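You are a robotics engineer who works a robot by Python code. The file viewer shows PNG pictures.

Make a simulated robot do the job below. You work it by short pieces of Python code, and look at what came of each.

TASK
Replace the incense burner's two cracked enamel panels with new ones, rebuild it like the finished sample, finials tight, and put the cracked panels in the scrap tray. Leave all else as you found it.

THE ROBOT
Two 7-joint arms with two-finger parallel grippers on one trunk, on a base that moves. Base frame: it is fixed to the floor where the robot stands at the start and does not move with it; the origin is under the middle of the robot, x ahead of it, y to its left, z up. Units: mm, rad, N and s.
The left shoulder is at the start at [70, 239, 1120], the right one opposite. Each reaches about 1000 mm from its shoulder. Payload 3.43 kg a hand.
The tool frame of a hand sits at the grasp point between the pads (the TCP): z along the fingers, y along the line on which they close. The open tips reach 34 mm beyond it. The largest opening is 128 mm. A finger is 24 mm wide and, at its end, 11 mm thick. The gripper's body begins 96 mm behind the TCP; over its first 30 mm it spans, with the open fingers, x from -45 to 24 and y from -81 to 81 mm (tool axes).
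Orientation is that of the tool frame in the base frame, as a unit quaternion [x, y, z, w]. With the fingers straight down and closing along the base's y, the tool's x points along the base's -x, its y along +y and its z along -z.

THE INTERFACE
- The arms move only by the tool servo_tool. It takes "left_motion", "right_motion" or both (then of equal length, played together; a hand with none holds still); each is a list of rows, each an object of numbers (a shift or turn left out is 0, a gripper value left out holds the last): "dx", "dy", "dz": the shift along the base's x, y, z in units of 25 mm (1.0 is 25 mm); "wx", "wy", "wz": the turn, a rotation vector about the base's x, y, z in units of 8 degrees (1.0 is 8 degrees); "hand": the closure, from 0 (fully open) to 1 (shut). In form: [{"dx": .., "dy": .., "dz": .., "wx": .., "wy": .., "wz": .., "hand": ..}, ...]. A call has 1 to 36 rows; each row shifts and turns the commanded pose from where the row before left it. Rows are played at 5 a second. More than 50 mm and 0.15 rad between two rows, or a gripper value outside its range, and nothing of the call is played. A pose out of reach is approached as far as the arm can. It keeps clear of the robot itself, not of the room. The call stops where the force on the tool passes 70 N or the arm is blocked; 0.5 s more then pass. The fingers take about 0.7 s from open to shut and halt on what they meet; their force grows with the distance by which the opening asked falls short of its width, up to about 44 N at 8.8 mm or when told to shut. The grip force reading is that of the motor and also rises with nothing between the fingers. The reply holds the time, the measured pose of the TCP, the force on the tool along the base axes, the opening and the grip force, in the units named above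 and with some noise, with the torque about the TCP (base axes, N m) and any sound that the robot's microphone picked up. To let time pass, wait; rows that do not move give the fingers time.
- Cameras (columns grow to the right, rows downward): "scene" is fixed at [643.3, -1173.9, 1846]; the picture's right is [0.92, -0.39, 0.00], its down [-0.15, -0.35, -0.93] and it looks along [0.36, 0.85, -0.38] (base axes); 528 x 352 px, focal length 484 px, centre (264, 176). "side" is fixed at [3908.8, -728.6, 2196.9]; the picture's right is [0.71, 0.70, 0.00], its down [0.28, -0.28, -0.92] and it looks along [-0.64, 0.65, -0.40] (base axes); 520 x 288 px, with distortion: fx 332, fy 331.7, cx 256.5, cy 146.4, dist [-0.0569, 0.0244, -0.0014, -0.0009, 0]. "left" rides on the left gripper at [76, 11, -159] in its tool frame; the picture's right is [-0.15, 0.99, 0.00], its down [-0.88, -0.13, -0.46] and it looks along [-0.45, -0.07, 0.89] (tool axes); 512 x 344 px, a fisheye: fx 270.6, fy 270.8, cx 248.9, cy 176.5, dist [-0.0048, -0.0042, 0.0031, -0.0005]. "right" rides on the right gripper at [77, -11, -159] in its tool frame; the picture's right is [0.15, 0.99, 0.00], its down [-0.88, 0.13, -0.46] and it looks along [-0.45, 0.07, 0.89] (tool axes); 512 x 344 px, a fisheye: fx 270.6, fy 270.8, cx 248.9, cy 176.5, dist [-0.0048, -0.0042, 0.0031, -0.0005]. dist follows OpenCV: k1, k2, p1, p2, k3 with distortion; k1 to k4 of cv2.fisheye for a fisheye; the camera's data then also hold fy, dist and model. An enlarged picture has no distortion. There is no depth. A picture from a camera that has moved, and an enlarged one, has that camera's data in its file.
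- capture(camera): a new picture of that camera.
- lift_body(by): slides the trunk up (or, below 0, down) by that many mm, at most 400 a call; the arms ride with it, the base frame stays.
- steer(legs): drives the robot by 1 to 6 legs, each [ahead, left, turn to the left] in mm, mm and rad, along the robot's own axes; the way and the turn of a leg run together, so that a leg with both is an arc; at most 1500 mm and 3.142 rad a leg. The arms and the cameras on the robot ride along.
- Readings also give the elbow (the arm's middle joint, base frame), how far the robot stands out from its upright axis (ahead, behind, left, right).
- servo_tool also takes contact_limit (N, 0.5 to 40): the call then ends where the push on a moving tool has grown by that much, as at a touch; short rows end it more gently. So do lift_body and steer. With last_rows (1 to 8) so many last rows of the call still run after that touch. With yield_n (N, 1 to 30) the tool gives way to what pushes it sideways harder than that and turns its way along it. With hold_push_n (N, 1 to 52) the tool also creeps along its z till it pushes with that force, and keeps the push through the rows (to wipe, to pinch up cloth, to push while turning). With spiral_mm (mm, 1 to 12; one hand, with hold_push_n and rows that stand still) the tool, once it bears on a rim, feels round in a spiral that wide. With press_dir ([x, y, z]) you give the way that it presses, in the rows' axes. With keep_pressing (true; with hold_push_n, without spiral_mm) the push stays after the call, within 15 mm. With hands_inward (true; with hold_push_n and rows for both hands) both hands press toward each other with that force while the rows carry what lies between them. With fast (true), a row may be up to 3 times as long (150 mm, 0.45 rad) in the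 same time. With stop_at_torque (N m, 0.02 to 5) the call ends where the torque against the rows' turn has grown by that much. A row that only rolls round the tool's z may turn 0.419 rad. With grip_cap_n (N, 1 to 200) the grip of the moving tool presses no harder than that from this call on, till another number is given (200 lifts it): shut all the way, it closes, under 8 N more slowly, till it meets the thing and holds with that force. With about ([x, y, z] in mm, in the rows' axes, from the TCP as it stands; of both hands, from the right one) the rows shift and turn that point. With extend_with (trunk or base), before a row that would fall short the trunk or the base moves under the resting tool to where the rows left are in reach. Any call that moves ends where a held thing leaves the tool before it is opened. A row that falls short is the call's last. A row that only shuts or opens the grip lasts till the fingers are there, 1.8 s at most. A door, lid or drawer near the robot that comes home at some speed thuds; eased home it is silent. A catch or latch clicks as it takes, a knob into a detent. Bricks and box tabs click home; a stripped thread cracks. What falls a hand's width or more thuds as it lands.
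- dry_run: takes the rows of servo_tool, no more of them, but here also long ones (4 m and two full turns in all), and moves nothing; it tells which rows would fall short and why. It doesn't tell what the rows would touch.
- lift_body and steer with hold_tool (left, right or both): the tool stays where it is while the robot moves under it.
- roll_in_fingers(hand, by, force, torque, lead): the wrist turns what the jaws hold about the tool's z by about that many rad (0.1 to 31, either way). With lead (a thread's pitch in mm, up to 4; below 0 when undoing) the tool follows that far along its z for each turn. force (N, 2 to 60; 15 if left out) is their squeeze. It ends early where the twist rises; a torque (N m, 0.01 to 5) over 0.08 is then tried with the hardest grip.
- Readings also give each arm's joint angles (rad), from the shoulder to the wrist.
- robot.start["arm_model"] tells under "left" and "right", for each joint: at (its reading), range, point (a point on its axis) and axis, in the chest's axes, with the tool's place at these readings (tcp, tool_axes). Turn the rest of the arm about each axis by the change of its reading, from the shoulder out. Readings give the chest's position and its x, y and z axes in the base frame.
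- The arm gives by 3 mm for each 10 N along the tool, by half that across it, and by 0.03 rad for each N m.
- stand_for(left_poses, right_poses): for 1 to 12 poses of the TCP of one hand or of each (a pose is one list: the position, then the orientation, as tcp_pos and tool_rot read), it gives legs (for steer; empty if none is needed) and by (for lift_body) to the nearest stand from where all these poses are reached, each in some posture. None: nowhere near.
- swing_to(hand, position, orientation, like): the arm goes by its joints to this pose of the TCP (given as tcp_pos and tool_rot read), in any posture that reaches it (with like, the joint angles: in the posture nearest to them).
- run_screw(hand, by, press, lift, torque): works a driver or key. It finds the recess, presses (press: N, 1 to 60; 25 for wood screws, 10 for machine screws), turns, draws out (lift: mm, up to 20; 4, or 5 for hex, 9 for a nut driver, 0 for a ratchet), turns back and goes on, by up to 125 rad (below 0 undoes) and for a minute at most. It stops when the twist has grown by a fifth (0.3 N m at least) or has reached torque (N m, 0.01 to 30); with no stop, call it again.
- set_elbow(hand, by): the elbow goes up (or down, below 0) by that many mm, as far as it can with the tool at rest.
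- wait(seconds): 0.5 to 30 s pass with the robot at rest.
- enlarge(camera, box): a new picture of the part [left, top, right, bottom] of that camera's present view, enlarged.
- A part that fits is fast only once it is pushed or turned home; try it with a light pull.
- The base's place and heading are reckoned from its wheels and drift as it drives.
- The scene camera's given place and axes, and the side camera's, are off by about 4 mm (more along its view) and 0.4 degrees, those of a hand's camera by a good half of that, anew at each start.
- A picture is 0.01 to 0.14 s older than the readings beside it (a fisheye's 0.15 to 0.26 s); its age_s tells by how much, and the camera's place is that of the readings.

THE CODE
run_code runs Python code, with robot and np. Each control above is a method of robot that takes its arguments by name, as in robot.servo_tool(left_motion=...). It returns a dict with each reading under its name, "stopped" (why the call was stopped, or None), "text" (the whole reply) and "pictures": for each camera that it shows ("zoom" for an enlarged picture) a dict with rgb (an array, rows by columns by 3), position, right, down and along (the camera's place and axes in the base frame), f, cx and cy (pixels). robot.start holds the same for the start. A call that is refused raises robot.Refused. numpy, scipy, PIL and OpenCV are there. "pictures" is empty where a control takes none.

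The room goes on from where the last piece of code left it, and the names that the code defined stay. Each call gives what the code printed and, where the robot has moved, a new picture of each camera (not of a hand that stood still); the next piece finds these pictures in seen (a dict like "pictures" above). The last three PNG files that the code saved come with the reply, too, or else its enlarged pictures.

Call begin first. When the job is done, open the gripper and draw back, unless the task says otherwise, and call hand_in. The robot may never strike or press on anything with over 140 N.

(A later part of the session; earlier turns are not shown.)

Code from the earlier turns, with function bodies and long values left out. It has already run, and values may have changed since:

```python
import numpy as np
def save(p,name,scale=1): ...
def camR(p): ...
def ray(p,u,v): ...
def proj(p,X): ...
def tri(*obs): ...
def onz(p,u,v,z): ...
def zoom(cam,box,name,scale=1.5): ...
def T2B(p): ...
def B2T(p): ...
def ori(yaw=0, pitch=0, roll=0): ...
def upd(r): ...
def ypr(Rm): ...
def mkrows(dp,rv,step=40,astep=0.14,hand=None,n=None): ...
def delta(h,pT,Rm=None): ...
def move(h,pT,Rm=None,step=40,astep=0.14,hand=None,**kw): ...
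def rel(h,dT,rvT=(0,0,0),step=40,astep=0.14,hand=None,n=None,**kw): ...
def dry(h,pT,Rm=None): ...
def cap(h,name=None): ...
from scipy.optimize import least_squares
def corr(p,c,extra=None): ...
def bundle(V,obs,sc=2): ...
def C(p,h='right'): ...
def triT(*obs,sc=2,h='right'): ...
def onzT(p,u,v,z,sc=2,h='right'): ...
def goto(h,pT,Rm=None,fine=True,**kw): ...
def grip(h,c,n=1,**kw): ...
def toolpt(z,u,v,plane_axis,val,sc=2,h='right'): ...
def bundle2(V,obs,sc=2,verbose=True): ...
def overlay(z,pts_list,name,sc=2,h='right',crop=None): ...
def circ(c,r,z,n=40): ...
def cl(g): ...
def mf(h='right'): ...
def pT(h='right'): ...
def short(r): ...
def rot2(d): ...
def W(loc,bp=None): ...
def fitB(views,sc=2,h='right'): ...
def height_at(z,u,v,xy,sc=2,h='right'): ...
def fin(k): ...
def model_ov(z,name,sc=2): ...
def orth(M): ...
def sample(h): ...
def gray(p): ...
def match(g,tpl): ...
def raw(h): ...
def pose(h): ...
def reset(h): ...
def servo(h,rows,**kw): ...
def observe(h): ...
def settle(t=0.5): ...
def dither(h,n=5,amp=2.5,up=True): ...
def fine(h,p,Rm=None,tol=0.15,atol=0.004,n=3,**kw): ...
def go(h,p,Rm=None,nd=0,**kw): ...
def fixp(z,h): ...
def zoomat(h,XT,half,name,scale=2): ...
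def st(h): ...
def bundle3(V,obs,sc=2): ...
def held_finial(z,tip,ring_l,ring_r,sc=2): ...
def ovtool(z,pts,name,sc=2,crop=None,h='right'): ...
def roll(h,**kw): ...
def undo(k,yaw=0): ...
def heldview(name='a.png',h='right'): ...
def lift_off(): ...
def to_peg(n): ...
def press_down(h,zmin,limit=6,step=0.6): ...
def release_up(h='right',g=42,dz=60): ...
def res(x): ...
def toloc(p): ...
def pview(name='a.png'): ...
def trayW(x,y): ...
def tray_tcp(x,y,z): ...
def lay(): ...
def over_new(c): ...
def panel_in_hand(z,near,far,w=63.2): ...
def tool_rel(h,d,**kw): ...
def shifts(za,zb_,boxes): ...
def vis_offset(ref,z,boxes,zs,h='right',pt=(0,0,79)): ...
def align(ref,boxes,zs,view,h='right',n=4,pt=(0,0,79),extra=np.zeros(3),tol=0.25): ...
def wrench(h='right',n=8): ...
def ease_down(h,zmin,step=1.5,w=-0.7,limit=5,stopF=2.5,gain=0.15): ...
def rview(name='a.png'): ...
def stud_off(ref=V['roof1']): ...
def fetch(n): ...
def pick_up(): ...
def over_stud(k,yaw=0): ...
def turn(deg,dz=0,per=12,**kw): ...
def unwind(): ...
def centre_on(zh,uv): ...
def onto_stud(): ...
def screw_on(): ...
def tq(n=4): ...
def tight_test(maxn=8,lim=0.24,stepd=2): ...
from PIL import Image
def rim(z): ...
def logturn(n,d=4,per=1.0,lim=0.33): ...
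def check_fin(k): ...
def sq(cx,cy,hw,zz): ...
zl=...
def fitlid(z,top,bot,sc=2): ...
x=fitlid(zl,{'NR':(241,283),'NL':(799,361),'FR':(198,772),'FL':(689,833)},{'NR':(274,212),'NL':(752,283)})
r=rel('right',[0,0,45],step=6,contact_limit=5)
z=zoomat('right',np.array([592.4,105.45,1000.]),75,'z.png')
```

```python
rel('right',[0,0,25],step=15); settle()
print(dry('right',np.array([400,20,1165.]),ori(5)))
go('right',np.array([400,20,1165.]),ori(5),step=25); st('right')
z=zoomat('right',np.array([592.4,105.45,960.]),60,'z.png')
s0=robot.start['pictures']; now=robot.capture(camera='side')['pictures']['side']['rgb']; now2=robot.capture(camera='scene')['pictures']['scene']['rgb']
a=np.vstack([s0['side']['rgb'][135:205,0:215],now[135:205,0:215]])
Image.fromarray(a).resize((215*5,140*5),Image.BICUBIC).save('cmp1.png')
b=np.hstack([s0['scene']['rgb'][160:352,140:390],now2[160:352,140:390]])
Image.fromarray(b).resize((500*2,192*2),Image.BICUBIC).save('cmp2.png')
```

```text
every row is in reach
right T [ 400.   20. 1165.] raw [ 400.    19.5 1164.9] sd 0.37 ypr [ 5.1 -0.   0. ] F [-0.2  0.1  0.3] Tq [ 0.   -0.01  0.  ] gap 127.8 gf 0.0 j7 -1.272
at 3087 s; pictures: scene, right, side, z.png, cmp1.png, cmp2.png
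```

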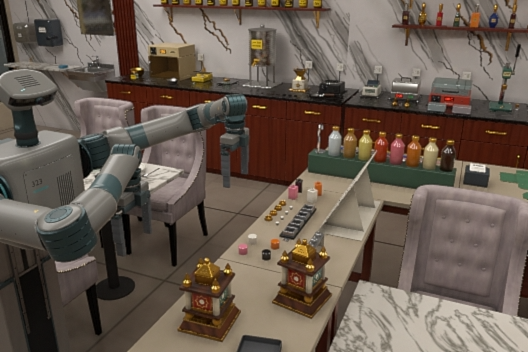

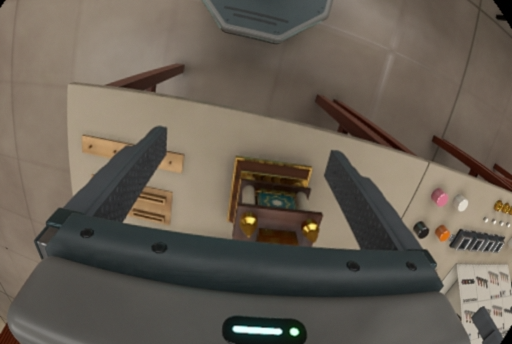

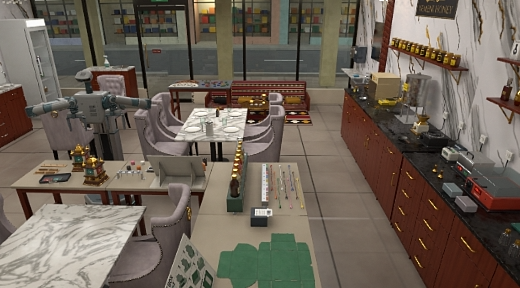

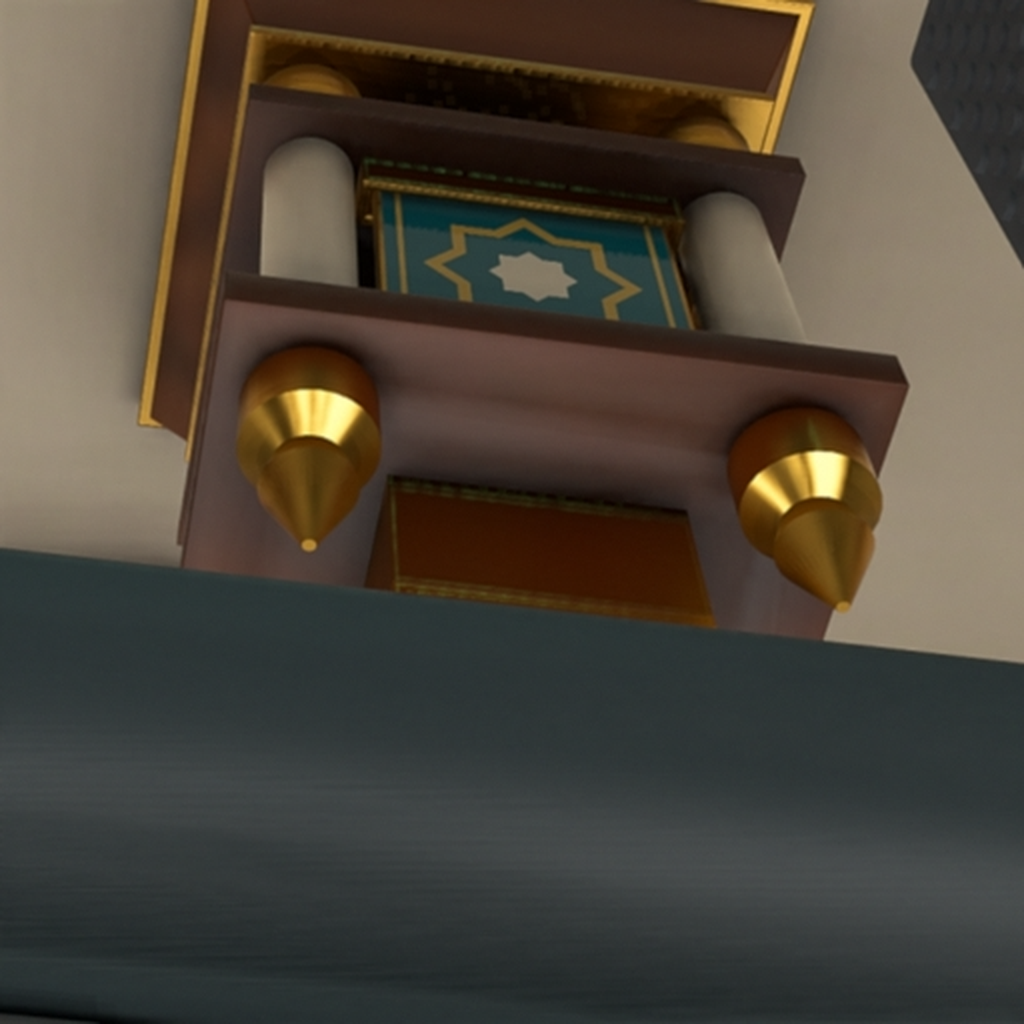

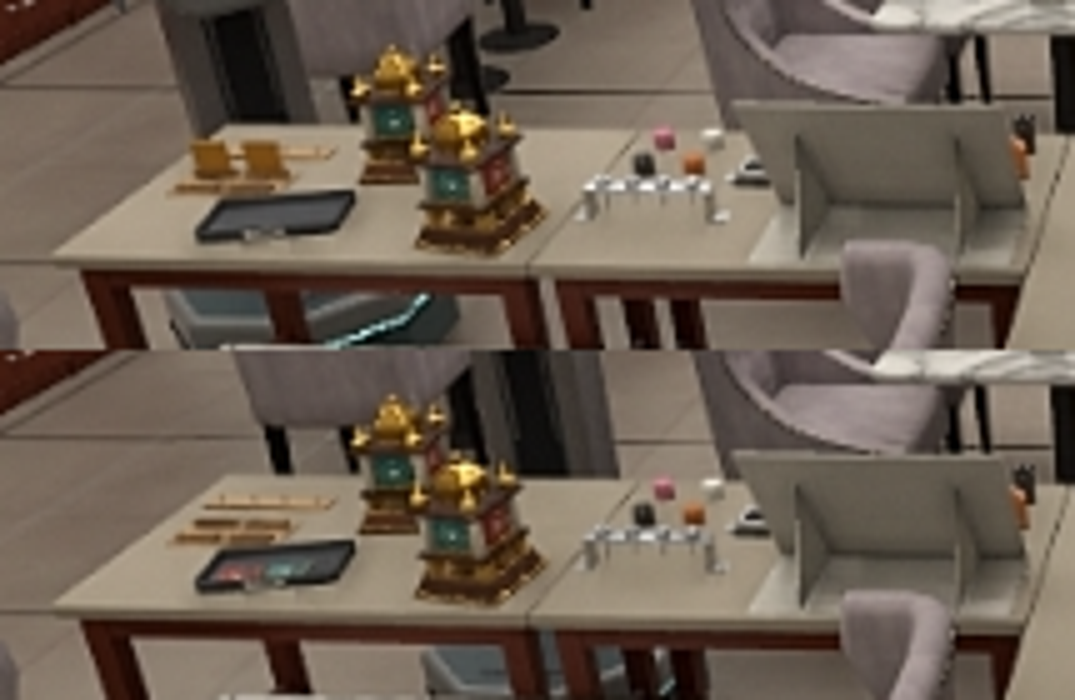

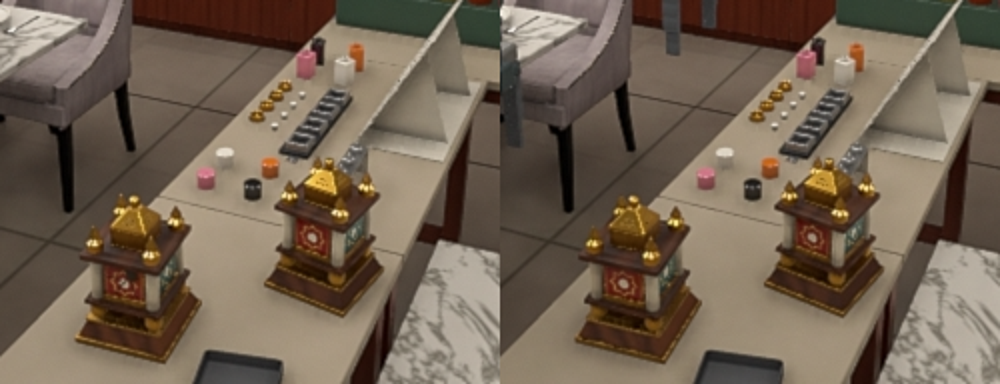

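Request:
hand_in()

```text
Handed in.
```

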